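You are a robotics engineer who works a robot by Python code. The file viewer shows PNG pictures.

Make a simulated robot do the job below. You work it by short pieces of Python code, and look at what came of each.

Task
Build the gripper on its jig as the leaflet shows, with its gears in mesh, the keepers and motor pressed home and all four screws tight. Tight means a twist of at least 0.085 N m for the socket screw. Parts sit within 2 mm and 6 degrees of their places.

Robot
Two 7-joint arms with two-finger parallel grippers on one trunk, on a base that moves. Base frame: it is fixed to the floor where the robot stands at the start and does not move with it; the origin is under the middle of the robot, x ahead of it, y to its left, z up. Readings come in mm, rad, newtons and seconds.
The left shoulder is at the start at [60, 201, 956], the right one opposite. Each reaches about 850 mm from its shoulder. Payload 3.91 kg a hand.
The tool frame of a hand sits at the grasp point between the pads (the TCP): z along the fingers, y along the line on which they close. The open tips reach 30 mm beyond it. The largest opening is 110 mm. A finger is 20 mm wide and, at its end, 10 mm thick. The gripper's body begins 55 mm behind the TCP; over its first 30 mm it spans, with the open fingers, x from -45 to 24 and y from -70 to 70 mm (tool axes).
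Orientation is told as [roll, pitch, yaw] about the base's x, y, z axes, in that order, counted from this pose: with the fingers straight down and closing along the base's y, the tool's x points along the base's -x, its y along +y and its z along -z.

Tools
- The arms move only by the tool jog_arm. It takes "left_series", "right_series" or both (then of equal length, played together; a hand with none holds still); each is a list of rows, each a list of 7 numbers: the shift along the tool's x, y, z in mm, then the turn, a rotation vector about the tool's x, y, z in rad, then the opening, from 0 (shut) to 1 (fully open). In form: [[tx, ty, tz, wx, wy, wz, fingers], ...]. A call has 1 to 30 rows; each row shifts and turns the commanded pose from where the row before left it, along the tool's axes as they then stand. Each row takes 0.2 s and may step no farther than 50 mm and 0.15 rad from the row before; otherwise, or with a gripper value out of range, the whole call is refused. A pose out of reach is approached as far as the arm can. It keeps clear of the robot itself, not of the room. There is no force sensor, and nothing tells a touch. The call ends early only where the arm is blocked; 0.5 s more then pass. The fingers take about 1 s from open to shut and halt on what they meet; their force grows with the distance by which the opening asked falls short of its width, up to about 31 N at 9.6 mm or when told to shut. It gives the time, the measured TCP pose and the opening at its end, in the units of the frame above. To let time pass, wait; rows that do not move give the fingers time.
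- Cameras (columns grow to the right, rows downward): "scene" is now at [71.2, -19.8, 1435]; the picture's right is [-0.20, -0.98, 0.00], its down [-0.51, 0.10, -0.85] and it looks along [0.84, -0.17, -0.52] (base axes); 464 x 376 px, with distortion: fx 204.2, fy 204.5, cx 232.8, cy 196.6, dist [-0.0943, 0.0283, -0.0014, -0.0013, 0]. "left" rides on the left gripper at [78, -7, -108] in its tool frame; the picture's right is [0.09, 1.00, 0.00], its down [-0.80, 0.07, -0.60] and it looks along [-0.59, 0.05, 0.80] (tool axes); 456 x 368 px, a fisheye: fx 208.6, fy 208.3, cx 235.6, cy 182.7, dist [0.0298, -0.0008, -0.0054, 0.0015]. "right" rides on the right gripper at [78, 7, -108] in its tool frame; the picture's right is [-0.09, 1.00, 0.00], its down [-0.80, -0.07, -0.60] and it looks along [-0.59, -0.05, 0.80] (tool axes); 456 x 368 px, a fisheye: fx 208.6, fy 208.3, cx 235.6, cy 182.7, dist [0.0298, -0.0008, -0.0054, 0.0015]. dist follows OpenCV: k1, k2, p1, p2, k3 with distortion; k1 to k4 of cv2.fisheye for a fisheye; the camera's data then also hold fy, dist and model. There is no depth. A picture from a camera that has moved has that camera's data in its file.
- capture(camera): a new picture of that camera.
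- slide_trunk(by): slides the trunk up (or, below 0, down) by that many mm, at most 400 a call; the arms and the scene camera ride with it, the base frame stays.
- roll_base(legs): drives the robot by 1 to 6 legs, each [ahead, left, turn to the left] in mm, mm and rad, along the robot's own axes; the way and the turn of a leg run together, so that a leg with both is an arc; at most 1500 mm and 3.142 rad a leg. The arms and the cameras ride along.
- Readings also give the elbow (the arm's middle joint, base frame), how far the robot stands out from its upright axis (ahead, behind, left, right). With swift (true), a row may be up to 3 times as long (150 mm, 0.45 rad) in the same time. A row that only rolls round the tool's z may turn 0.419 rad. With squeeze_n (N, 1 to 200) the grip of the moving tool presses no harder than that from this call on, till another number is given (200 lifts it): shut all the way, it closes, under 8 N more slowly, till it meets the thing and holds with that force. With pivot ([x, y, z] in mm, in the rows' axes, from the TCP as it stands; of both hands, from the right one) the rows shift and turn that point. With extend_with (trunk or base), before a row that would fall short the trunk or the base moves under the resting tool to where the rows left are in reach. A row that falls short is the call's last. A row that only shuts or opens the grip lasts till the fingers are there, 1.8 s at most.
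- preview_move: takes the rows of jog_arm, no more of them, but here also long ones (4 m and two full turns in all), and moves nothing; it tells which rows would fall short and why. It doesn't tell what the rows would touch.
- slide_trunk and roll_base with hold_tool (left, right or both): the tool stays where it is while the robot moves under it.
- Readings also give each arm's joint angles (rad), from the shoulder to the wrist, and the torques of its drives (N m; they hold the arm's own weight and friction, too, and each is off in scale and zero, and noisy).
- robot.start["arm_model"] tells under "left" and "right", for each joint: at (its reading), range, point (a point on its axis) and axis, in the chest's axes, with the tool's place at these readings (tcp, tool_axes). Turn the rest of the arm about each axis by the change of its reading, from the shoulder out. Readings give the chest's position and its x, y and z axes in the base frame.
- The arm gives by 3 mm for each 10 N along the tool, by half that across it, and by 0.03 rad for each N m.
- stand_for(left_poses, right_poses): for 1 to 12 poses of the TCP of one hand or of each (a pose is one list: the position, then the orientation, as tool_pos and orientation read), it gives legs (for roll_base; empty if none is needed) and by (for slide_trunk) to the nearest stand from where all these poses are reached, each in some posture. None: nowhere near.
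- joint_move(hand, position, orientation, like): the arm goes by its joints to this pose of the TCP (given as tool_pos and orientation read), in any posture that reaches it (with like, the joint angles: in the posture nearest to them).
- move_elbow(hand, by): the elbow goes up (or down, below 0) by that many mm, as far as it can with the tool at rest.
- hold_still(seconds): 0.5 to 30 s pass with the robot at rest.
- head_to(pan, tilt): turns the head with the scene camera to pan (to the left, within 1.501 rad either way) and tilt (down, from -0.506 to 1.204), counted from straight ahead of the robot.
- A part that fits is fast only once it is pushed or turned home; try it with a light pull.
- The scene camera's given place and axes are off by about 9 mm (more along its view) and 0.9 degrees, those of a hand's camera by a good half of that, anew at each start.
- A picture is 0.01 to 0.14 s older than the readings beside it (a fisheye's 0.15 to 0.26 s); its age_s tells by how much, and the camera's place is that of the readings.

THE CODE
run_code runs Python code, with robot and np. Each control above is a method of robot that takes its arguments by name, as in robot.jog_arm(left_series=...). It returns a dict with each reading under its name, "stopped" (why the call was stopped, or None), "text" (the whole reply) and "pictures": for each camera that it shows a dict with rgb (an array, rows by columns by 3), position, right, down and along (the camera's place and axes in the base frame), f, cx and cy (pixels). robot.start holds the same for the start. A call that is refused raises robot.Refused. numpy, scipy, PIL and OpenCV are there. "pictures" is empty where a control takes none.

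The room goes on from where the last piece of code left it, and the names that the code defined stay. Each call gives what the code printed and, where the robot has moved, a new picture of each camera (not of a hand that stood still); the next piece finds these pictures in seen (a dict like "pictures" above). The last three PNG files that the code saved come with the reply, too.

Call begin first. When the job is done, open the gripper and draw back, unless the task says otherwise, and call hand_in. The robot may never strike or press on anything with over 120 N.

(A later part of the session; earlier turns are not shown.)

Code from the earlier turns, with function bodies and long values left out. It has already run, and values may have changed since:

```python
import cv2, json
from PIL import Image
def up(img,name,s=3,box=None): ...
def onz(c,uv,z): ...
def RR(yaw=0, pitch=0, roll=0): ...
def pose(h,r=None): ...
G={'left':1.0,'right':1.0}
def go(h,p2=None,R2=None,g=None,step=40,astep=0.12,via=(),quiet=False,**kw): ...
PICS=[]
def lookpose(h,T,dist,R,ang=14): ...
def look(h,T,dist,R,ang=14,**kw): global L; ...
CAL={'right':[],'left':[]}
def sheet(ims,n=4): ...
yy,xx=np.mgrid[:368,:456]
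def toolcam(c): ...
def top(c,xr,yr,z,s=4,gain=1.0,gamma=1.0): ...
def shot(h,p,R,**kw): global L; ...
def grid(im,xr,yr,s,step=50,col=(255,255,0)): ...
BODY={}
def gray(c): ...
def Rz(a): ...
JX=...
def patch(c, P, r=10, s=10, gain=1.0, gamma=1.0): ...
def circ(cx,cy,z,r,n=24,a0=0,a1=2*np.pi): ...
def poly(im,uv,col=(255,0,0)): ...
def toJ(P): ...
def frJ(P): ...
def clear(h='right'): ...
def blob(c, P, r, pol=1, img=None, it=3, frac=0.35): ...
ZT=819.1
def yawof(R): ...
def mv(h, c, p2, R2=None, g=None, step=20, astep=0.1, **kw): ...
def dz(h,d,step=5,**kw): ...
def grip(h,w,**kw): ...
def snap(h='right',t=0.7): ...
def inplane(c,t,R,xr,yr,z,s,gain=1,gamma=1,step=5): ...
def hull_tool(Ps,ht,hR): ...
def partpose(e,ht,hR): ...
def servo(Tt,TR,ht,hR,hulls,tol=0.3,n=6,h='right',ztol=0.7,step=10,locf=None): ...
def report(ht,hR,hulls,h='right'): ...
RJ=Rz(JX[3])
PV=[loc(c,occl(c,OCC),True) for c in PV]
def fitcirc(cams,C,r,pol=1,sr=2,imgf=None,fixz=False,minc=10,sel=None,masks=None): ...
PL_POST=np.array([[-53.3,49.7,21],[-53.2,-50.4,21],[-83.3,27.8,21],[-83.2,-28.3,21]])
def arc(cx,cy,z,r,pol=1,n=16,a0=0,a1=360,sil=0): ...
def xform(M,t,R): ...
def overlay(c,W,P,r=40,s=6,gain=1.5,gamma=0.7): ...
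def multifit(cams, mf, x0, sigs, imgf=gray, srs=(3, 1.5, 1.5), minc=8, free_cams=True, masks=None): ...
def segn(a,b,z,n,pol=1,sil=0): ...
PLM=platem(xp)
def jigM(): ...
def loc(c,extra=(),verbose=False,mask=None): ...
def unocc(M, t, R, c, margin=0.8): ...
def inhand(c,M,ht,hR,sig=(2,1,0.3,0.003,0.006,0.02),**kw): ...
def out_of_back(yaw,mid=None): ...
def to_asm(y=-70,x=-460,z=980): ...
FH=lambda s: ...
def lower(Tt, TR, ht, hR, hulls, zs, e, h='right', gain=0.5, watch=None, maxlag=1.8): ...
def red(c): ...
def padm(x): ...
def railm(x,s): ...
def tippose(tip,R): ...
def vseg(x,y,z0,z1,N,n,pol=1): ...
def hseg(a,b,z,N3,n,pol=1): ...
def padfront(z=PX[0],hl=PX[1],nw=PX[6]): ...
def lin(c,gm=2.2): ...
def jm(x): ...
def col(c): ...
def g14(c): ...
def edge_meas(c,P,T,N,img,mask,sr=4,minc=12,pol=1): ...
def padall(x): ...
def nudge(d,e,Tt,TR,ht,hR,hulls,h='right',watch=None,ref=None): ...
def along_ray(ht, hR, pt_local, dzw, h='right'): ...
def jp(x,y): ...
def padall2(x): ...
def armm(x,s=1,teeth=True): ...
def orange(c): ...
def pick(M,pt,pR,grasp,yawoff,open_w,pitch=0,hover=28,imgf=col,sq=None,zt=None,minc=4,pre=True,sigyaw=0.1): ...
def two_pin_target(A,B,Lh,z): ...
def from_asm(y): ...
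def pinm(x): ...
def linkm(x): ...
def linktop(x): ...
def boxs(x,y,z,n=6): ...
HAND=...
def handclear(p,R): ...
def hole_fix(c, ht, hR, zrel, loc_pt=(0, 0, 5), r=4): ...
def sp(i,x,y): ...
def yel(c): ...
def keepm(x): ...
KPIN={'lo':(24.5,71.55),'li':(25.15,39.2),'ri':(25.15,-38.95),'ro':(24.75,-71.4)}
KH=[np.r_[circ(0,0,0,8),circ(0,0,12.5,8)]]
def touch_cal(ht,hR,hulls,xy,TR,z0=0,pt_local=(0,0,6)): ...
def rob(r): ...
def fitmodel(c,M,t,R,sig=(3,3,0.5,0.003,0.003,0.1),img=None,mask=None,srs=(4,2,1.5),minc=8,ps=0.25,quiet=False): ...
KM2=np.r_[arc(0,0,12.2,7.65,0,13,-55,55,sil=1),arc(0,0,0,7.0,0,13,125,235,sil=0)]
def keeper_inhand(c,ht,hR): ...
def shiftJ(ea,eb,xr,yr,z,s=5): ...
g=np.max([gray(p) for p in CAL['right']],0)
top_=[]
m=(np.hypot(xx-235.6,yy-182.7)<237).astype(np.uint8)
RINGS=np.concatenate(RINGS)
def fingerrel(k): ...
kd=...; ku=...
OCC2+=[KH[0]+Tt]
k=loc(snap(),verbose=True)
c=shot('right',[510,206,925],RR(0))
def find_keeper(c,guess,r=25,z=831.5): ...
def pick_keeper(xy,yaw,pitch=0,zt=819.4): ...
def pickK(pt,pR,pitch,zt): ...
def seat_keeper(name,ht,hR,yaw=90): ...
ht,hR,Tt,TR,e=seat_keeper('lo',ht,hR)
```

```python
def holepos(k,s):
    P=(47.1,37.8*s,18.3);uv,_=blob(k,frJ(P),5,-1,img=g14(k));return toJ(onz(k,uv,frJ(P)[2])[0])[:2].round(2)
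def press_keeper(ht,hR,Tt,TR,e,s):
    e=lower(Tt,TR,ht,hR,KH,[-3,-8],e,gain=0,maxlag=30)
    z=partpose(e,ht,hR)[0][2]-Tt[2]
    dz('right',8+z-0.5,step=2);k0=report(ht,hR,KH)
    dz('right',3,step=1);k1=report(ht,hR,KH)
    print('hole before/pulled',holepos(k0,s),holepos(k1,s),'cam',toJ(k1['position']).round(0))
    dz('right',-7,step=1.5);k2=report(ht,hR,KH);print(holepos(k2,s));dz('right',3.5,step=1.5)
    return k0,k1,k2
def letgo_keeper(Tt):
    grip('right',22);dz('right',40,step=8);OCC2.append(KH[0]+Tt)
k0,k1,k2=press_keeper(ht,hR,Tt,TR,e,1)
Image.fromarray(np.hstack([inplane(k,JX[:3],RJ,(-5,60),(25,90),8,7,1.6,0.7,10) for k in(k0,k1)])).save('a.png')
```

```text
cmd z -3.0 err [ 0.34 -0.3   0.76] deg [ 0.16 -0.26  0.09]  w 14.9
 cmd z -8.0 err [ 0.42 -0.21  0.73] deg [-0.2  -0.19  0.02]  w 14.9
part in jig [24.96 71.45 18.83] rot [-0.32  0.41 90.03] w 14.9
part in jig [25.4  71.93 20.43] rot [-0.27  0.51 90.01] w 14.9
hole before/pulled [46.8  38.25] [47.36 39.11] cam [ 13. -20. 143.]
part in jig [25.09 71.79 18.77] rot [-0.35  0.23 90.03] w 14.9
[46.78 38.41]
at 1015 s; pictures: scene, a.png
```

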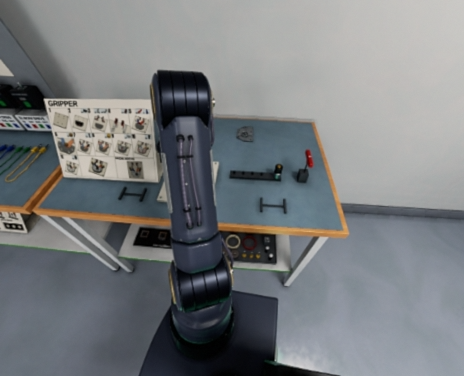

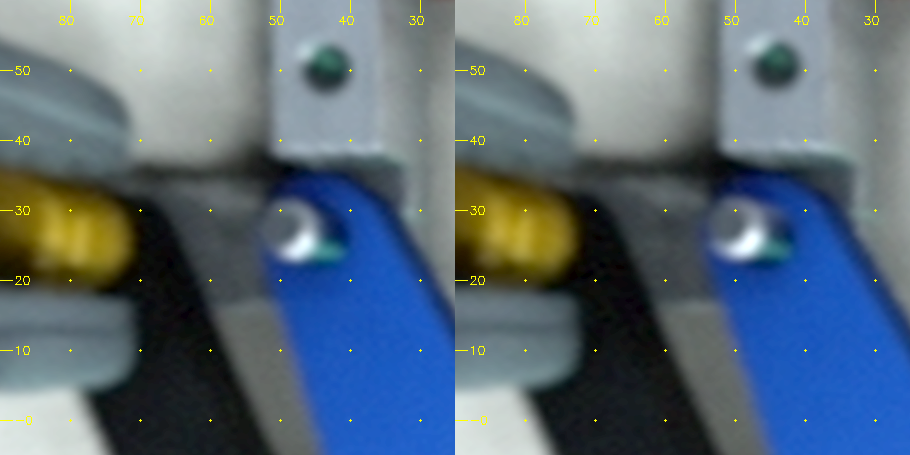

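```python
letgo_keeper(Tt)
go('right',[205,-100,960],RR(90,-20),quiet=True)
R=RR(75,-60);T=frJ([24.8,-71.5,20]);p=lookpose('right',T,150,R,ang=22);print(p,(HAND@R.T+p).min(0))
R=RR(60,-55);p=lookpose('right',T,165,R,ang=15);print(p,(HAND@R.T+p).min(0),(HAND@R.T+p)[np.argmin((HAND@R.T+p)[:,2])])
c=loc(look('right',T,165,R,ang=15,g=1),verbose=True);clear()
im,to,_=patch(c,T,22,20,1.6,0.8)
for z in(8,18,30.5): poly(im,to(circ(*frJ([24.8,-71.5,z]),8)),(255,0,0))
Image.fromarray(np.hstack([patch(c,T,22,20,1.6,0.8)[0],im])).save('a.png')
```

```text
width 22.0
[ 210.555 -128.105  883.073] [ 103.786 -363.522  838.14 ]
[ 200.424 -133.931  907.76 ] [  54.314 -345.112  874.518] [ 149.951 -261.353  874.518]
loc n 121 res 0.066 d [ 0.16 -0.18 -0.95  0.15  0.76  0.23] sd [0.2  0.11 0.09]
sh [-232. -166.  980.] el [ -57. -188. 1269.] wr [ 116. -280. 1025.] leaflet dist upper/fore/hand [491, 399, 229] q [1.656, 0.199, -0.183, 1.937, 1.382, 1.089, -2.354] chest z 980.1
at 1021 s; pictures: scene, right, a.png
```

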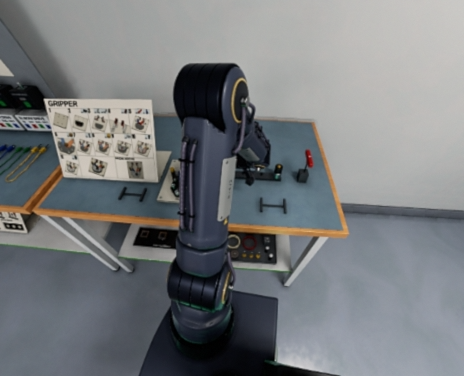

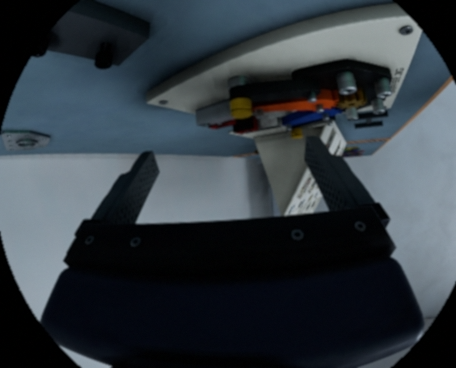

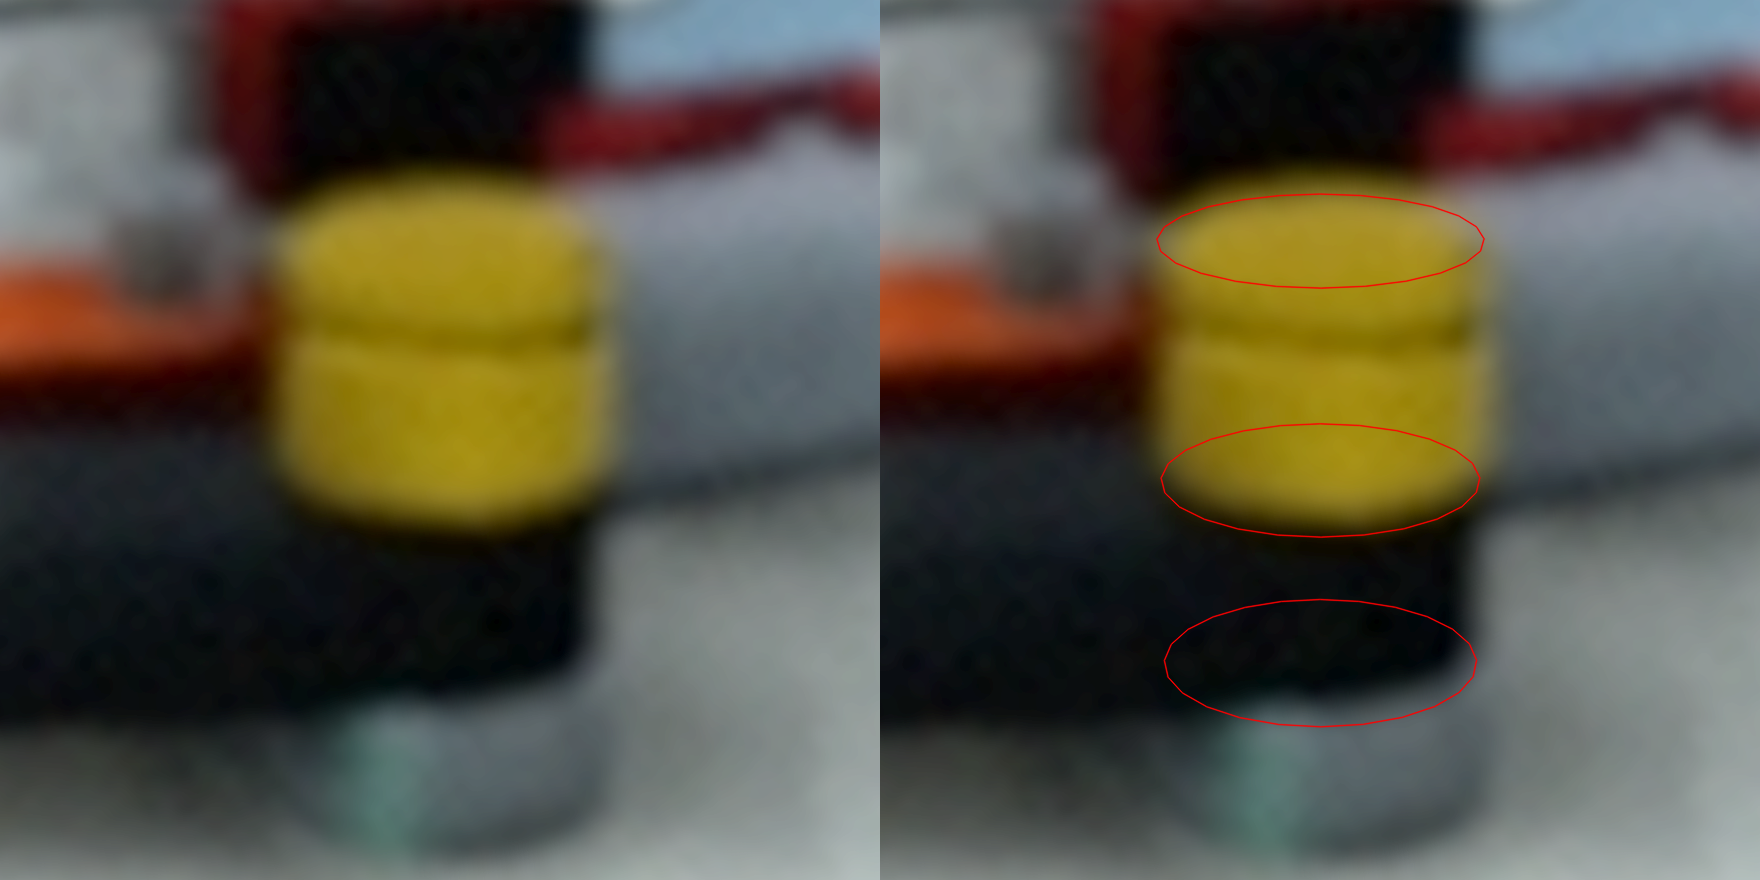

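```python
go('right',[190,-120,980],RR(30,-10),quiet=True)
from_asm(340)
go('right',[470,420,1170],RR(0),quiet=True);go('right',[490,430,1000],RR(0),g=60/110,quiet=True);clear()
c=shot('right',[495,430,935],RR(0));clear()
K3=find_keeper(c,(474,447));K4=find_keeper(c,(402,373));print(K3,K4)
```

```text
chest z 1137.7 None
base (array([-324.763,  344.668]), 1.484) None
base (array([-259.218,  337.146]), 1.486) None
sh [ -54.  379. 1138.] el [  69.  370. 1453.] wr [ 354.  485. 1399.] leaflet dist upper/fore/hand [341, 317, 117] q [1.321, 0.024, 0.218, 1.408, -0.157, 1.401, 0.368] chest z 1138.3
sh [ -54.  378. 1137.] el [ 214.  379. 1344.] wr [ 490.  427. 1206.] leaflet dist upper/fore/hand [262, 188, 181] q [1.435, 0.565, 0.106, 1.126, -0.141, 1.108, 0.171] chest z 1137.1
sh [ -53.  378. 1137.] el [ 237.  384. 1310.] wr [ 494.  429. 1140.] leaflet dist upper/fore/hand [230, 147, 185] q [1.424, 0.684, 0.082, 1.126, -0.15, 0.99, 0.178] chest z 1137.1
(array([473.905, 446.682]), np.float32(113.03749)) (array([403.872, 373.456]), np.float32(117.8686))
at 1037 s; pictures: scene, right, left
```

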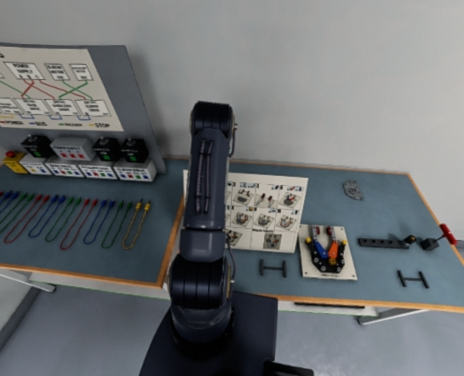

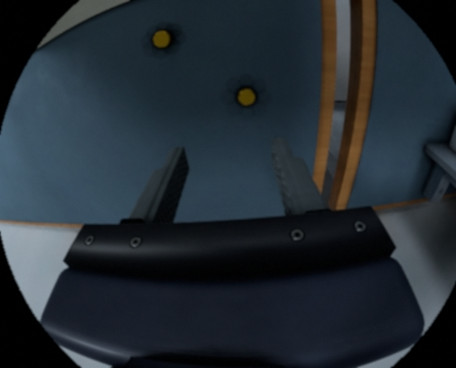

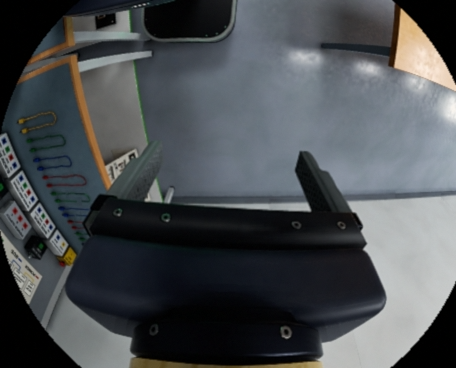

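```python
ht,hR,cb=pick_keeper(K3[0],0,0)
out_of_back(60);to_asm(y=-200,x=-440)
ht,hR,Tt,TR,e=seat_keeper('ri',ht,hR)
```

```text
fit n 16/26 res 0.06 d [-1.01  0.4  -0.  ] [ 0. -0. -0.]
sh [ -53.  378. 1138.] el [ 255.  392. 1275.] wr [ 473.  446. 1059.] leaflet dist upper/fore/hand [195, 96, 167] q [1.401, 0.805, 0.086, 1.199, -0.187, 0.805, 0.236] chest z 1137.6
hand clear 97.6
fit n 13/26 res 0.14 d [-0.54  0.25 -0.  ] [ 0. -0.  0.]
before grip [ 0.38 -0.14 33.82]
width 15.1
fit n 19/24 res 0.11 d [ 0.1  -0.05  0.  ] [-0. -0.  0.]
in hand [ 0.48  0.25 33.82] [ 0. -0. -0.]
right at [ 340.7  376.9 1201.9] ypr [59.9  0.1  0. ] err [ 0.7 -1.1  1.9] [-0.1  0.1 -0.1] w 15.1
sh [ -54.  378. 1137.] el [  33.  368. 1464.] wr [ 340.  376. 1406.] leaflet dist upper/fore/hand [340, 322, 119] q [1.522, -0.089, 0.061, 1.496, -0.035, 1.389, -1.021] chest z 1136.9
base (array([-441.794, -202.944]), 1.482) None
chest z 981.0 None
[ 158.217 -159.303 1047.2  ]
 err [ 1.03 -1.35 18.21] deg [-0.17  0.29 -0.15] sd [0.2  0.14 0.21]
 err [-0.27  0.26  0.14] deg [-0.08 -0.09 -0.15] sd [0.18 0.08 0.19]
 cmd z 1.0 err [0.28 1.07 1.01] deg [-0.08 -0.1  -0.1 ]  w 15.1
 cmd z -1.5 err [ 0.17  1.04 -0.06] deg [-0.03 -0.07 -0.09]  w 15.1
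touch -0.06243129822132687
fit n 24/24 res 0.15 d [-0.   -0.02 -0.  ] [-0.  0. -0.]
in hand [ 0.51  0.24 33.76] [0. 0. 0.]
clear at pin 118.3
 err [ 0.11 -0.26 12.22] deg [-0.06 -0.06  0.27] sd [0.17 0.08 0.08]
 err [ 0.53  0.31 -0.18] deg [-0.09  0.   -0.22] sd [0.15 0.08 0.07]
 err [ 0.07  0.26 -0.73] deg [0.11 0.09 0.09] sd [0.17 0.08 0.08]
 err [-0.22 -0.22 -0.53] deg [0.1  0.06 0.09] sd [0.17 0.08 0.08]
 cmd z 8.0 err [-0.43  0.3   8.54] deg [0.1  0.11 0.1 ]  w 15.1
 cmd z 6.5 err [ 0.37 -0.13  7.69] deg [0.1  0.12 0.09]  w 15.1
 cmd z 5.0 err [ 0.18 -0.69  5.81] deg [0.07 0.1  0.11]  w 15.1
 cmd z 3.5 err [-0.04 -0.24  3.92] deg [0.09 0.09 0.08]  w 15.1
 cmd z 2.0 err [-0.13  0.03  3.05] deg [0.06 0.1  0.08]  w 15.1
 cmd z 0.5 err [-0.22  0.12  1.19] deg [0.01 0.06 0.09]  w 15.1
at 1077 s; pictures: scene, right, left
```

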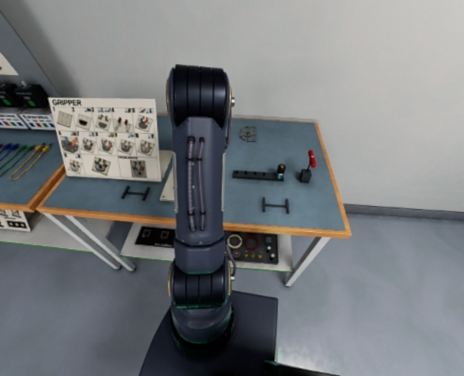

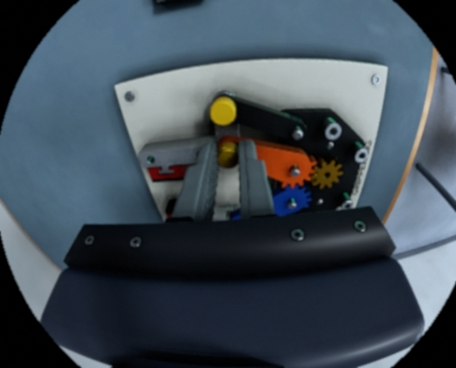

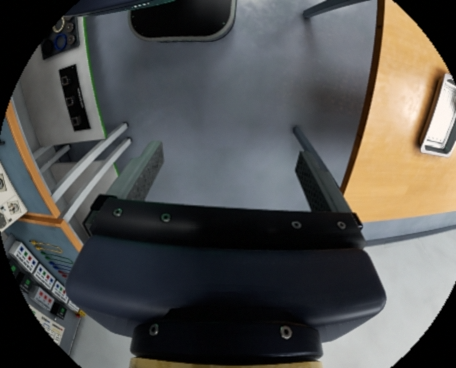

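```python
k0,k1,k2=press_keeper(ht,hR,Tt,TR,e,-1);letgo_keeper(Tt)
from_asm(300)
go('right',[470,360,1170],RR(70),quiet=True);go('right',[490,350,1000],RR(140,-10),quiet=True);clear()
R=RR(140,-20);p=tippose([404,373.5,826],R);print(p,handclear(p,R),(HAND@R.T+p).min(0),p-205*R[:,2])
c=shot('right',tippose([420,360,900],R),R,g=36/110);clear();print(handclear(*pose('right')))
K4=find_keeper(c,(403.5,373.5),z=829);print(K4)
```

```text
cmd z -3.0 err [ 0.01 -0.14  0.58] deg [-0.04 -0.07  0.08]  w 15.1
 cmd z -8.0 err [ 0.02 -0.1   0.53] deg [-0.02 -0.26  0.11]  w 15.1
part in jig [ 25.32 -39.25  18.77] rot [ 0.02  0.04 90.08] w 15.1
part in jig [ 25.2  -39.63  20.65] rot [ 0.14 -0.02 90.12] w 15.1
hole before/pulled [ 48.78 -38.55] [ 49.38 -37.75] cam [  13. -111.  156.]
part in jig [ 25.33 -39.3   18.74] rot [ 0.05 -0.11 90.09] w 15.1
[ 48.69 -38.94]
width 21.7
chest z 1134.5 None
base (array([-320.998,  301.198]), 1.492) None
base (array([-260.782,  299.225]), 1.4889999999999999) None
sh [ -55.  342. 1135.] el [  68.  334. 1450.] wr [ 356.  440. 1397.] leaflet dist upper/fore/hand [340, 315, 116] q [1.199, 0.023, 0.063, 1.4, -0.145, 1.405, 0.351] chest z 1135.2
sh [ -55.  341. 1136.] el [ 226.  303. 1319.] wr [ 515.  326. 1203.] leaflet dist upper/fore/hand [240, 185, 189] q [1.641, 0.646, 0.265, 0.977, -0.087, 1.312, -2.403] chest z 1135.6
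[411.86  366.905 854.191] 96.6 [347.596 242.062 897.665] [ 465.571  321.836 1046.828]
sh [ -55.  341. 1136.] el [ 231.  285. 1306.] wr [ 481.  307. 1120.] leaflet dist upper/fore/hand [229, 130, 157] q [1.721, 0.695, 0.305, 1.196, 0.0, 1.194, -2.485] chest z 1135.6
74.5
(array([401.407, 375.14 ]), np.float32(104.55208))
at 1108 s; pictures: scene, right, left
```

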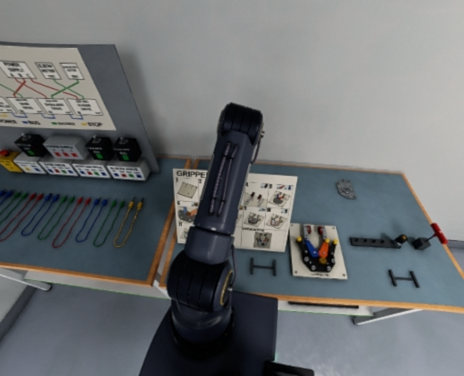

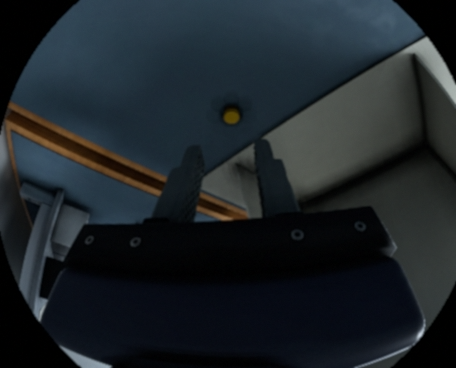

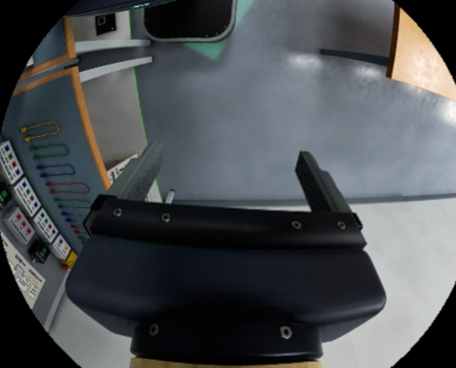

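```python
ht,hR,cb=pick_keeper((402.3,374.4),140,-20)
go('right',[480,350,960],RR(120,-20),quiet=True);go('right',[490,345,1020],RR(90,-10),quiet=True)
out_of_back(60);to_asm(y=-200,x=-440)
ht,hR,Tt,TR,e=seat_keeper('li',ht,hR)
```

```text
fit n 11/26 res 0.14 d [-2.18  1.59  0.  ] [-0. -0. -0.]
sh [ -55.  341. 1136.] el [ 249.  287. 1274.] wr [ 460.  323. 1047.] leaflet dist upper/fore/hand [196, 84, 156] q [1.689, 0.801, 0.291, 1.272, -0.014, 1.011, -2.471] chest z 1135.6
hand clear 93.0
fit n 1/26 res 0.00 d [-0.34 -0.09  0.  ] [ 0. -0. -0.]
before grip [ 2.07  0.36 36.17]
width 15.1
fit n 6/24 res 0.10 d [-1.49 -0.23 -0.  ] [-0.  0.  0.]
in hand [ 0.58  0.07 36.17] [ 0. 20. -0.]
right at [ 339.7  341.4 1200.7] ypr [60.   0.   0.1] err [-0.3  0.1  0.7] [0. 0. 0.] w 15.1
sh [ -54.  341. 1135.] el [  34.  331. 1461.] wr [ 340.  340. 1405.] leaflet dist upper/fore/hand [339, 320, 118] q [1.51, -0.087, 0.049, 1.491, -0.033, 1.389, -1.023] chest z 1134.6
base (array([-444.993, -201.151]), 1.48) None
chest z 980.7 None
[ 157.75  -161.992 1047.   ]
 err [ 0.36  0.31 19.57] deg [0.02 0.13 0.11] sd [0.19 0.13 0.16]
 err [ 0.03 -0.27  0.38] deg [-0.02  0.06  0.09] sd [0.15 0.11 0.14]
 cmd z 1.0 err [0.07 0.32 0.06] deg [0.   0.07 0.11]  w 15.1
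 cmd z -1.5 err [ 0.08  0.06 -0.04] deg [ 0.   -0.05  0.07]  w 15.1
touch -0.03530367142070645
fit n 17/24 res 0.48 d [-1.65  0.19  0.  ] [ 0.  0. -0.]
in hand [-1.04  0.26 36.13] [-0. 20.  0.]
clear at pin 75.7
 err [ 1.3   0.56 11.03] deg [-0.34  0.17  0.09] sd [0.14 0.1  0.05]
 err [ 0.09 -0.42  0.99] deg [ 0.06 -0.02 -0.26] sd [0.14 0.09 0.05]
 err [-0.25 -0.   -0.3 ] deg [ 0.06 -0.   -0.24] sd [0.13 0.09 0.05]
 cmd z 8.0 err [0.23 0.15 8.17] deg [ 0.08 -0.05 -0.25]  w 15.1
 cmd z 6.5 err [ 0.11 -0.11  7.98] deg [ 0.22 -0.11 -0.24]  w 15.1
 cmd z 5.0 err [0.04 0.08 7.86] deg [ 0.22 -0.15 -0.24]  w 15.1
 LAGS
at 1144 s; pictures: scene, right, left
```

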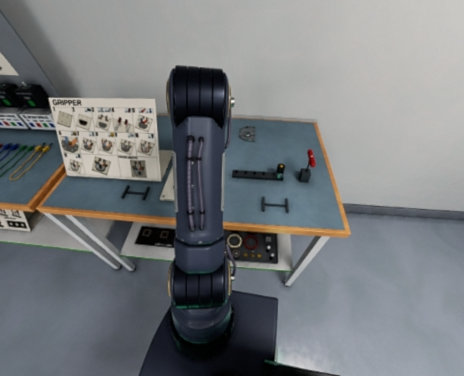

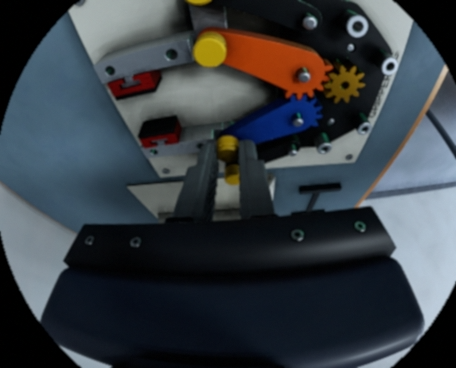

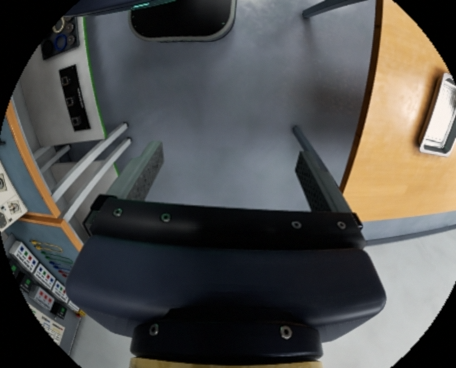

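```python
dz('right',20,step=4)
c=shot('right',frJ([62,-72,35])-(TR@hR.T)@ht,TR@hR.T)
best=[]
for x0 in(-2,0,2,4,6):
    t,R=keeper_inhand(c,np.array([x0,0.3,36.13])+np.array([0,0,(x0+1)*-np.tan(np.radians(20))*hR[0,2]/abs(hR[0,2])*-1*0]),hR)
Image.fromarray(np.hstack([overlay(toolcam(k),xform(unocc(KM2,ht,hR,k),ht,hR),ht+hR@[0,0,6],18,12,1.3,0.9) for k in(cb,c)])).save('a.png');print(ht,hR)
```

```text
fit n 15/22 res 0.26 d [-2.53 -0.16 -0.  ] [-0. -0.  0.]
in hand [-4.53  0.14 36.13] [ 0. 20. -0.]
fit n 9/23 res 0.16 d [ 2.23 -0.32  0.  ] [-0.  0.  0.]
in hand [ 2.23 -0.02 36.13] [ 0. 20. -0.]
fit n 9/24 res 0.12 d [ 0.25 -0.32 -0.  ] [-0.  0.  0.]
in hand [ 2.25 -0.02 36.13] [ 0. 20. -0.]
fit n 24/24 res 0.10 d [ 2.   -0.18 -0.  ] [-0.  0.  0.]
in hand [ 6.    0.12 36.13] [ 0. 20. -0.]
fit n 24/24 res 0.10 d [-0.   -0.18 -0.  ] [-0.  0.  0.]
in hand [ 6.    0.12 36.13] [ 0. 20. -0.]
[-1.043  0.26  36.127] [[-0.94   0.    -0.342]
 [-0.     1.     0.   ]
 [ 0.342  0.    -0.94 ]]
at 1147 s; pictures: scene, right, a.png
```

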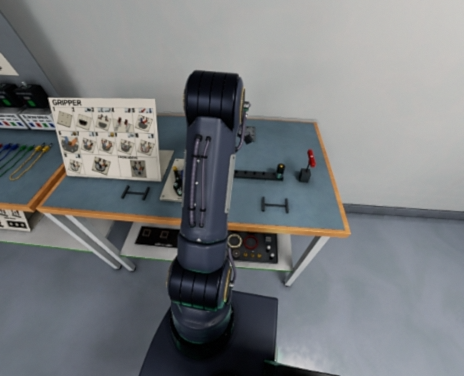

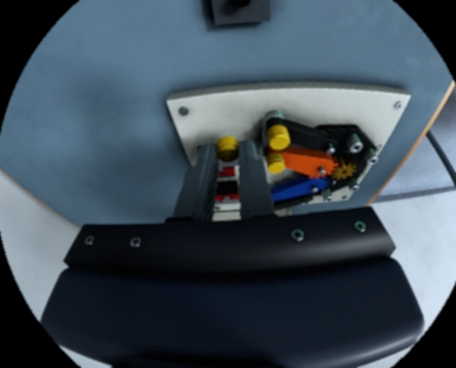

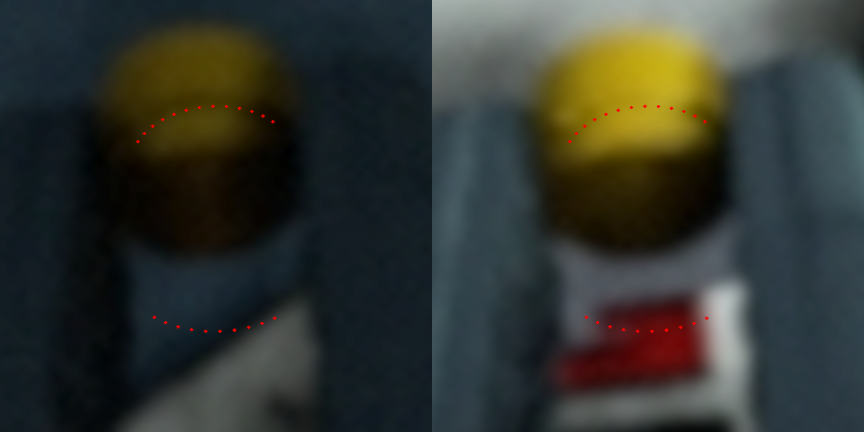

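```python
ht=along_ray(t,hR,[0,0,6],-(t@hR[:,2]+34.17));ht,hR=keeper_inhand(c,ht,hR);print(ht@hR[:,2])
R2=TR@hR.T;q=Tt+[0,0,22]-R2@ht;p=pose('right')[0]
go('right',q,R2,via=[([p[0],p[1],q[2]],None)],quiet=True)
e=servo(Tt+[0,0,10],TR,ht,hR,KH,tol=0.35,n=3)
e=lower(Tt,TR,ht,hR,KH,[8,6.5,5,3.5,2,0.5],e,gain=0.3,maxlag=2.2)
```

```text
fit n 24/24 res 0.19 d [ 0.   -0.03  0.  ] [-0.  0.  0.]
in hand [ 7.22  0.31 33.74] [-0. 20. -0.]
-34.17423742882665
 err [-1.64  2.34 11.59] deg [-0.04 -0.09  0.25] sd [0.13 0.1  0.05]
 err [ 0.18 -0.49  0.08] deg [-0.13  0.48 -0.25] sd [0.13 0.11 0.05]
 err [-0.06  0.14  0.21] deg [-0.11  0.   -0.22] sd [0.13 0.11 0.05]
 cmd z 8.0 err [-0.27 -0.29  8.25] deg [-0.12 -0.   -0.22]  w 15.1
 cmd z 6.5 err [0.44 0.28 6.28] deg [-0.11  0.02 -0.23]  w 15.1
 cmd z 5.0 err [ 0.2  -0.09  5.36] deg [-0.11  0.03 -0.22]  w 15.1
 cmd z 3.5 err [0.61 0.15 3.31] deg [-0.12  0.03 -0.21]  w 15.1
 cmd z 2.0 err [0.1  0.39 1.58] deg [-0.11 -0.01 -0.19]  w 15.1
 cmd z 0.5 err [ 0.03 -0.15  0.61] deg [-0.13  0.01 -0.25]  w 15.1
at 1160 s; pictures: scene, right
```

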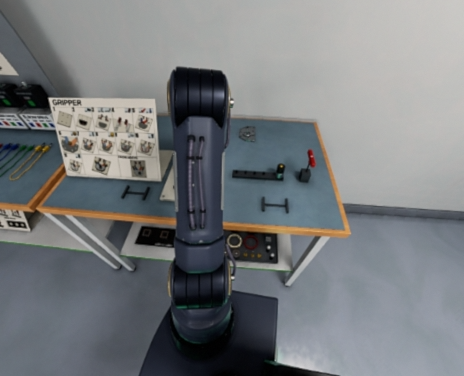

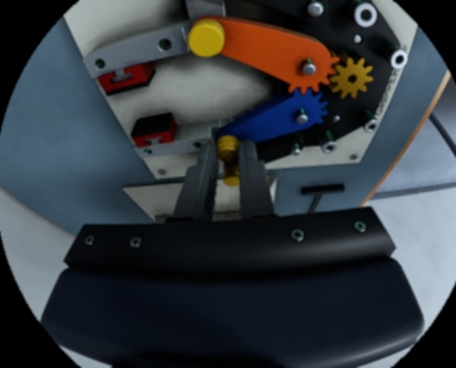

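```python
e=lower(Tt,TR,ht,hR,KH,[-3,-6],e,gain=0,maxlag=30);dz('right',6,step=2);letgo_keeper(Tt)
def tip_press(xy,ztop,depths,yaw=90,pitch=0,off=0):
    R=RR(yaw+np.degrees(JX[3]),pitch);tt=np.array([off,0,30.]);T=frJ([*xy,ztop]);hR_=RR(0,pitch).T;TR_=Rz(JX[3]+np.radians(yaw))
    p=pose('right')[0];q=T+[0,0,15]-R@tt
    go('right',q,R,g=0,via=[([p[0],p[1],max(p[2],q[2])],None)],quiet=True)
    e=servo(T+[0,0,3],TR_,tt,hR_,[],tol=0.8,n=1,ztol=1.5);print('hand clear',handclear(*pose('right')))
    e=lower(T,TR_,tt,hR_,[],depths,e,gain=0,maxlag=99)
    dz('right',-depths[-1]+2,step=3);dz('right',15,step=8)
go('right',frJ([25,30,95]),RR(90),g=0,quiet=True);grip('right',0)
for nm in('li','ri','ro'):
    print(nm);tip_press(KPIN[nm],30.5,[-1.5,-7,-13])
print('lo');tip_press(KPIN['lo'],30.5,[-1.5,-7,-13],pitch=-6,off=8)
```

```text
cmd z -3.0 err [ 0.09 -0.11  0.48] deg [ 0.07 -0.15 -0.21]  w 15.1
 cmd z -6.0 err [ 0.1  -0.14  0.43] deg [ 0.22 -0.28 -0.23]  w 15.1
width 21.6
width 0.0
li
 err [ 0.03  1.1  11.95] deg [ 0.    0.13 -0.14] sd [0.14 0.1  0.07]
 err [ 0.41  0.23 -0.07] deg [ 0.01  0.1  -0.16] sd [0.14 0.09 0.07]
hand clear 41.1
 cmd z -1.5 err [0.86 0.35 0.74] deg [ 0.07 -0.02 -0.11]  w 0.0
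 cmd z -7.0 err [0.83 0.36 0.62] deg [ 0.15 -0.26 -0.12]  w 0.0
 cmd z -13.0 err [0.9  0.37 0.48] deg [ 0.23 -0.41 -0.14]  w 0.0
ri
 err [ 0.82 -0.52 12.89] deg [-0.   -0.14  0.14] sd [0.21 0.09 0.08]
 err [-0.63  0.66  0.36] deg [-0.07 -0.14  0.12] sd [0.18 0.09 0.08]
hand clear 117.6
 cmd z -1.5 err [-0.09  1.29  0.49] deg [ 0.   -0.26  0.14]  w 0.0
 cmd z -7.0 err [-0.11  1.28  0.34] deg [ 0.05 -0.5   0.14]  w 0.0
 cmd z -13.0 err [-0.16  1.3   0.19] deg [ 0.07 -0.76  0.15]  w 0.0
ro
 err [-0.11 -0.22 11.25] deg [-0.12  0.51 -0.31] sd [0.23 0.1  0.1 ]
 err [ 0.    0.35 -0.07] deg [-0.19  0.04  0.22] sd [0.17 0.09 0.09]
hand clear 151.2
 cmd z -1.5 err [-0.14  0.05  0.41] deg [-0.24  0.01  0.2 ]  w 0.0
 cmd z -7.0 err [-0.52 -0.15  0.25] deg [-0.02 -0.28  0.2 ]  w 0.0
 cmd z -13.0 err [-0.57 -0.25  0.02] deg [-0.   -0.48  0.23]  w 0.0
lo
 err [-0.41  0.72 11.64] deg [ 0.38 -0.07  0.06] sd [0.15 0.14 0.09]
 err [0.22 0.4  0.29] deg [ 0.33 -0.03  0.06] sd [0.14 0.12 0.08]
hand clear 11.5
 cmd z -1.5 err [0.57 0.72 0.9 ] deg [ 0.34 -0.13  0.07]  w 0.0
 cmd z -7.0 err [0.58 0.74 0.66] deg [ 0.36 -0.37  0.07]  w 0.0
 cmd z -13.0 err [0.67 0.81 0.48] deg [-0.14 -0.47  0.07]  w 0.0
at 1210 s; pictures: scene, right
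```

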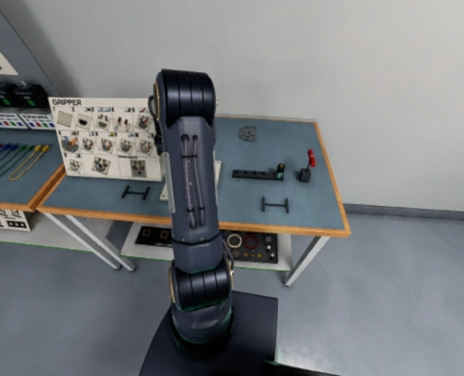

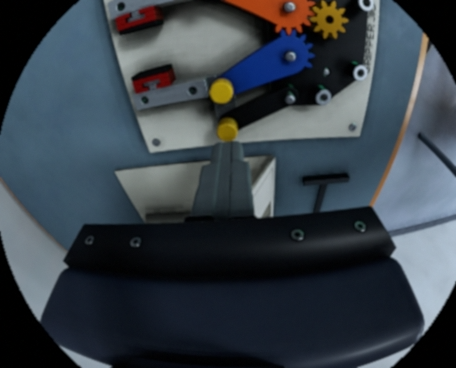

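```python
go('right',[200,-30,960],RR(60),g=1,quiet=True)
from_asm(-270)
go('right',[480,-235,1020],RR(0),quiet=True)
CV=[look('right',T,175,R,ang=16) for T,R in(((520,-235,825),RR(0,-20)),((520,-235,825),RR(85)),((520,-235,825),RR(-85)),((525,-235,825),RR(0,0)))];clear()
Image.fromarray(sheet([grid(top(c,(450,590),(-285,-185),823,4.5,1.2,0.8),(450,590),(-285,-185),4.5,10) for c in CV],4)).save('a.png')
```

```text
chest z 1138.1 None
base (array([-317.659, -272.242]), 1.484) None
base (array([-260.931, -271.063]), 1.486) None
sh [ -56. -227. 1138.] el [  67. -234. 1453.] wr [ 357. -130. 1397.] leaflet dist upper/fore/hand [470, 387, 253] q [1.047, 0.026, -0.096, 1.405, -0.141, 1.388, 0.339] chest z 1137.8
sh [ -55. -226. 1137.] el [ 270. -230. 1233.] wr [ 550. -250. 1097.] leaflet dist upper/fore/hand [358, 350, 420] q [1.478, 0.934, -0.117, 0.74, 0.087, 1.117, -0.065] chest z 1137.1
at 1236 s; pictures: scene, right, left, a.png
```

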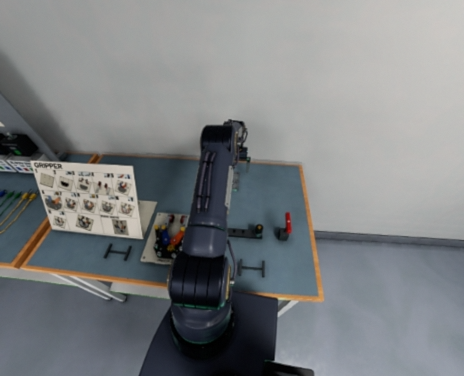

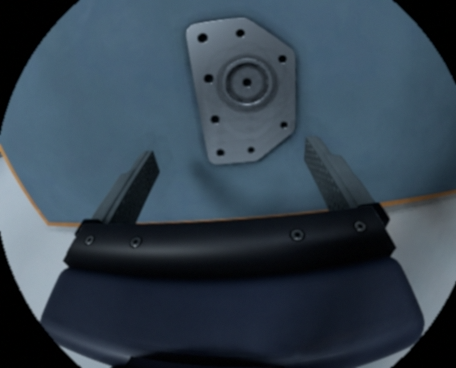

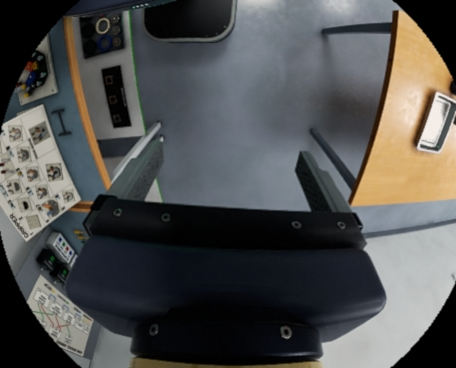

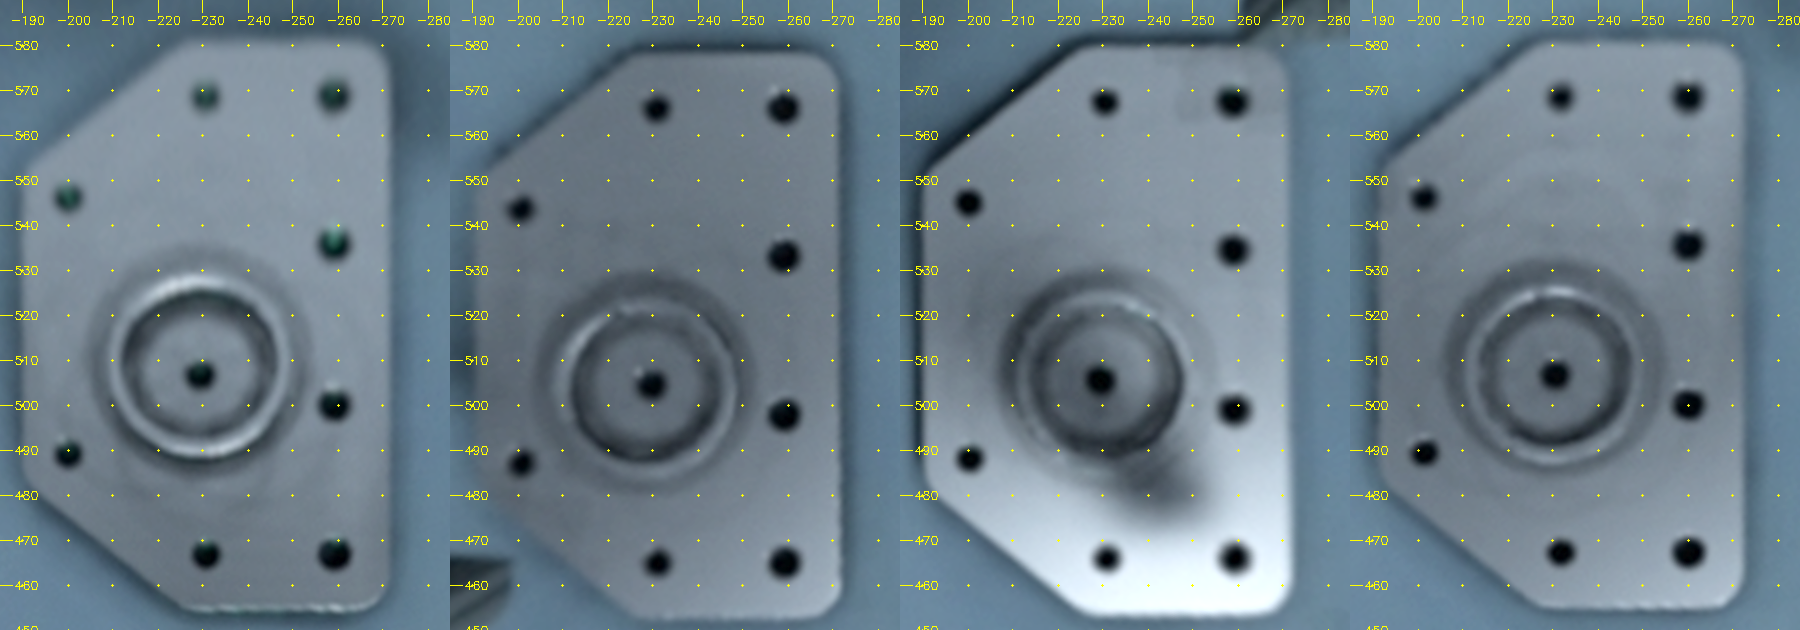

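```python
def covm(x,holes_only=False):
    z,rp,rs,rc,cx,cy,xa,xb=x
    M=[arc(0,y,z,rp,-1,12) for y in(-50,-17.5,17.5,50)]+[arc(a,b,z,rs,-1,12) for a,b in((xa,50),(xa,-50),(xb,28),(xb,-28))]+[arc(cx,cy,z,rc,-1,12)]
    if not holes_only: M+=[segn((12,-52),(12,52),z,16,0,1),segn((4,62),(-28,62),z,6,0,1),segn((-28,-62),(4,-62),z,6,0,1),segn((-68,30),(-68,-30),z,8,0,1)]
    return np.concatenate(M)
xc_,CVc=multifit(CV,lambda x:xform(covm(x[3:],True),np.array([x[0],x[1],ZT]),Rz(x[2])),[516.5,-259,-np.pi/2,5.5,3.75,3,3.2,-29,-10.7,-28,-58],np.array([2,2,.05,2,1,1,1,1,1,1,1]),imgf=g14,minc=8,srs=(2.5,1.5,1.2));print(xc_,np.degrees(xc_[2]))
CX=xc_[3:].copy();CM=covm(CX,True);pt=np.array([*xc_[:2],ZT]);pR=Rz(xc_[2])
im,to,_=patch(CVc[0],pt+pR@[-29,-10.7,6],30,12,1.2,0.8)
for z,r in((CX[0],16),(CX[0],19.5),(CX[0]+4,16),(CX[0]+4,19.5)): poly(im,to(circ(*(pt+pR@[CX[4],CX[5],z]),r,48)),(255,0,0) if z<7 else (255,255,0))
Image.fromarray(np.hstack([patch(CVc[0],pt+pR@[-29,-10.7,6],30,12,1.2,0.8)[0],im])).save('a.png')
```

```text
multi n [108, 108, 108, 108] res 0.09232711979521985
[ 516.318 -259.07    -1.568    6.074    3.632    3.037    3.362  -29.212  -10.887  -27.97   -57.92 ] -89.85354019996149
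at 1236 s; pictures: a.png
```

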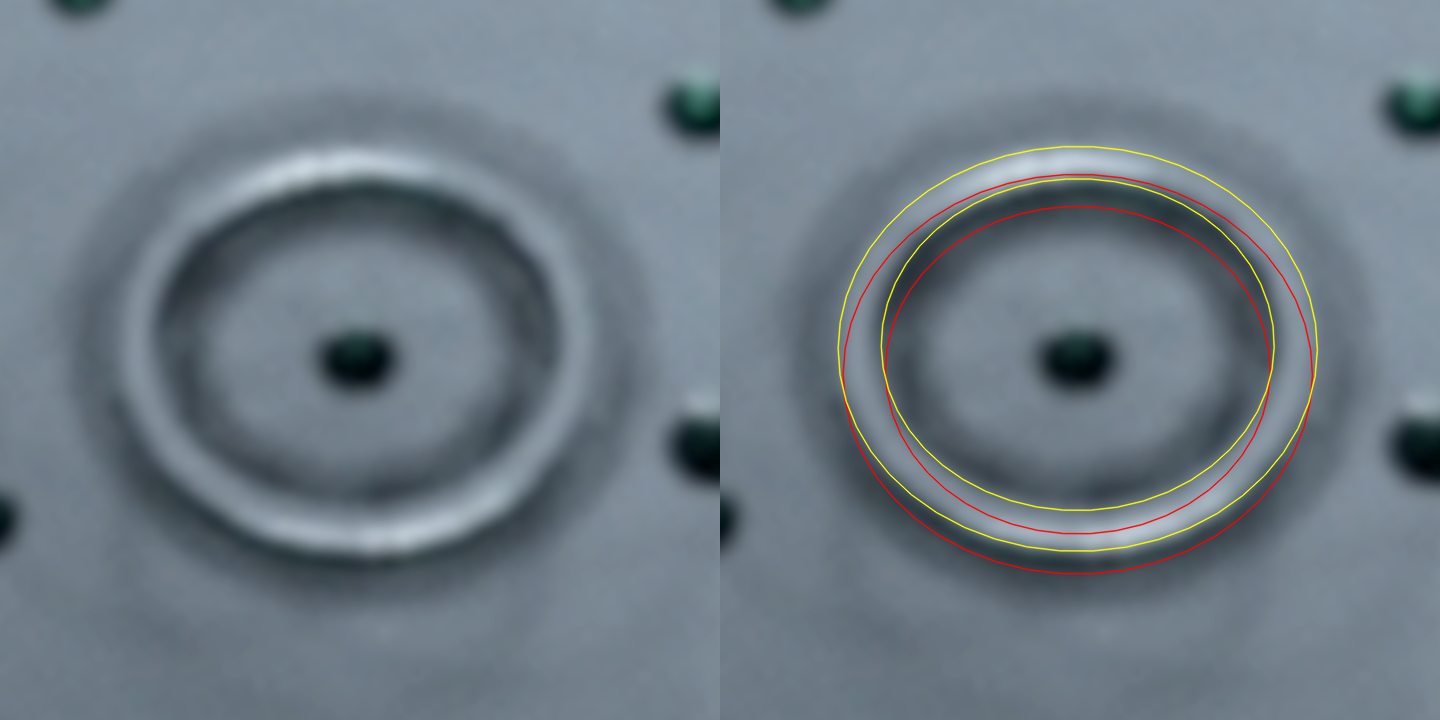

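```python
CM=covm(np.r_[5.8,CX[1:]],True)
ht,hR,c1,c2,cb=pick(CM,pt,pR,[-28,0,1.5],90,98,zt=819.35,pre=False,imgf=g14,minc=8)
ht,hR=inhand(cb,CM,ht,hR,img=g14(cb),minc=6,srs=(3,1.5,1.2),sig=(2,2,1,0.01,0.01,0.03))
go('right',[480,-235,1060],RR(30),via=[([510,-232,950],None)],quiet=True);go('right',[340,-228,1190],RR(80),quiet=True)
to_asm(y=-160,x=-460)
CH=[np.array([[x,y,z] for x,y in[(12,62),(12,-62),(-34,62),(-34,-62),(-68,35),(-68,-35)] for z in(0,7)])]
Tt=frJ([-25.12,-0.22,21]);TR=Rz(JX[3]);R2=TR@hR.T
c=shot('right',Tt+[0,0,25]-R2@ht,R2,via=[([125,-40,980],R2)]);clear()
t,R=inhand(c,CM,ht,hR,img=g14(c),minc=6,srs=(3,1.5,1.2),sig=(2,2,1,0.01,0.01,0.03))
loc(c,hull_tool(CH,ht,hR),True)
```

```text
fit n 108/108 res 0.11 d [-0.02  1.21 -0.04] [-0.02  0.01  0.09]
sh [ -55. -226. 1137.] el [ 267. -221. 1241.] wr [ 518. -233. 1057.] leaflet dist upper/fore/hand [354, 336, 390] q [1.443, 0.909, -0.115, 0.948, 0.089, 0.937, -0.059] chest z 1137.1
fit n 108/108 res 0.09 d [ 0.66 -0.45 -0.11] [-0.02 -0.02 -0.01]
before grip [  1.19 -27.45  31.68] [ 518. -231.  851.]
width 79.7
fit n 108/108 res 0.11 d [ 0.05 -0.19 -0.02] [ 0.02 -0.13  0.03]
in hand [  1.24 -27.64  31.66] [ -0.13  -0.27 -90.07]
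base (array([-459.711, -153.855]), 1.481) None
chest z 979.4 None
[ 139.204 -114.17  1035.1  ]
sh [-257. -116.  980.] el [-116. -121. 1287.] wr [ 127.  -31. 1113.] leaflet dist upper/fore/hand [489, 212, 144] q [1.304, 0.082, 0.108, 1.758, -0.164, 0.984, -1.218] chest z 979.4
fit n 81/108 res 0.19 d [-0.04  0.26  0.37] [-0.45 -0.4   0.15]
in hand [  1.19 -27.37  32.03] [  0.53  -0.23 -90.22]
loc n 96 res 0.049 d [-0.29  0.32 -0.44  0.21  0.54 -0.23] sd [0.16 0.11 0.13]
at 1254 s; pictures: scene, right, left
```

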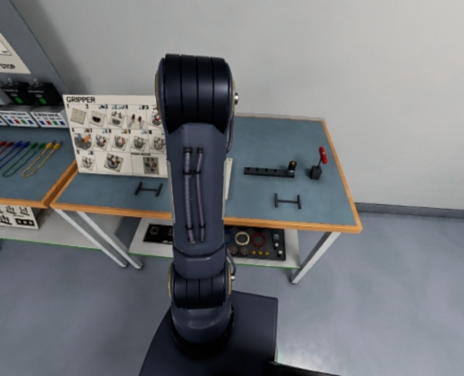

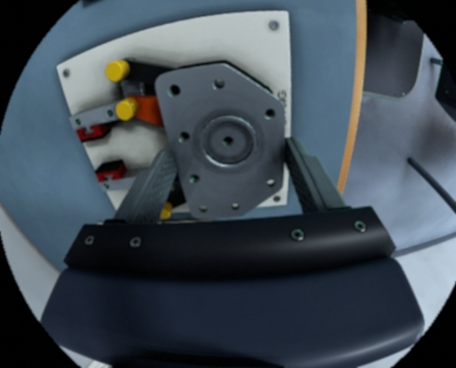

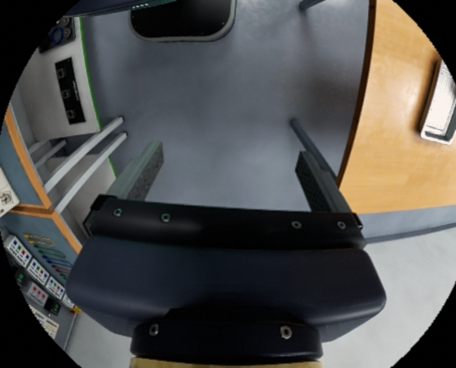

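```python
import time, inspect
print(pose('right'), G, ht, Tt)
```

```text
(array([126.936, -28.824, 909.2  ]), array([[ 0.002, -1.   , -0.003],
       [-1.   , -0.002, -0.004],
       [ 0.004,  0.003, -1.   ]])) {'left': 1.0, 'right': 0.0} [  1.237 -27.635  31.657] [154.689 -30.109 852.106]
at 1254 s; pictures: none, as the robot has not moved
```

```python
e=servo(Tt+[0,0,7],TR,ht,hR,CH)
```

```text
err [-0.02  0.44 17.29] deg [-0.16  0.05 -0.  ] sd [0.18 0.1  0.15]
 err [-0.13 -0.09 -0.41] deg [-0.16 -0.04  0.01] sd [0.15 0.08 0.17]
at 1256 s; pictures: scene, right
```

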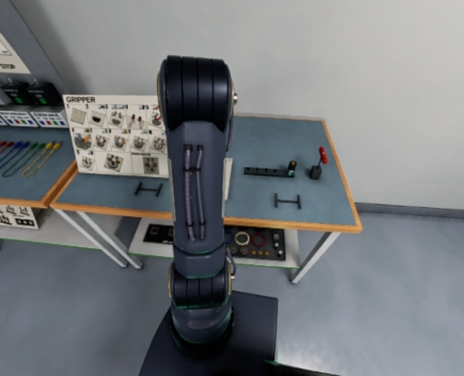

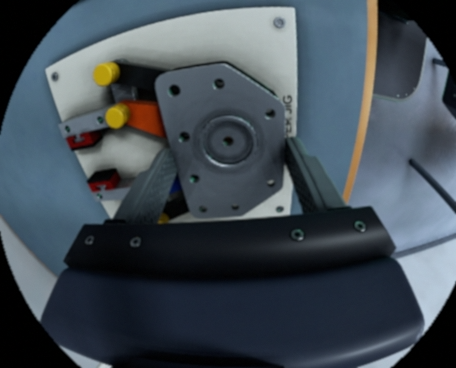

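```python
e=lower(Tt,TR,ht,hR,CH,[5,3.5,2,0.5,-1.2],e,watch=[(175,75,255,130)])
up(e['rgb'],'a.png',4,(120,40,320,230))
```

```text
cmd z 5.0 err [-0.5  -0.63  5.42] deg [-0.15 -0.08  0.01] [array([-0.05,  0.07,  0.98])] w 79.7
 cmd z 3.5 err [0.17 0.   4.41] deg [-0.16 -0.04  0.  ] [array([-0.  ,  0.02,  0.99])] w 79.7
 cmd z 2.0 err [-0.18 -0.51  2.22] deg [-0.19 -0.06  0.  ] [array([-0.04,  0.06,  0.98])] w 79.7
 cmd z 0.5 err [ 0.31 -0.21  1.14] deg [-0.21  0.06 -0.03] [array([-0.06,  0.05,  0.97])] w 79.7
 cmd z -1.2 err [0.01 0.08 0.27] deg [-0.09 -0.12 -0.07] [array([0.09, 0.07, 0.95])] w 79.7
at 1262 s; pictures: scene, right, a.png
```

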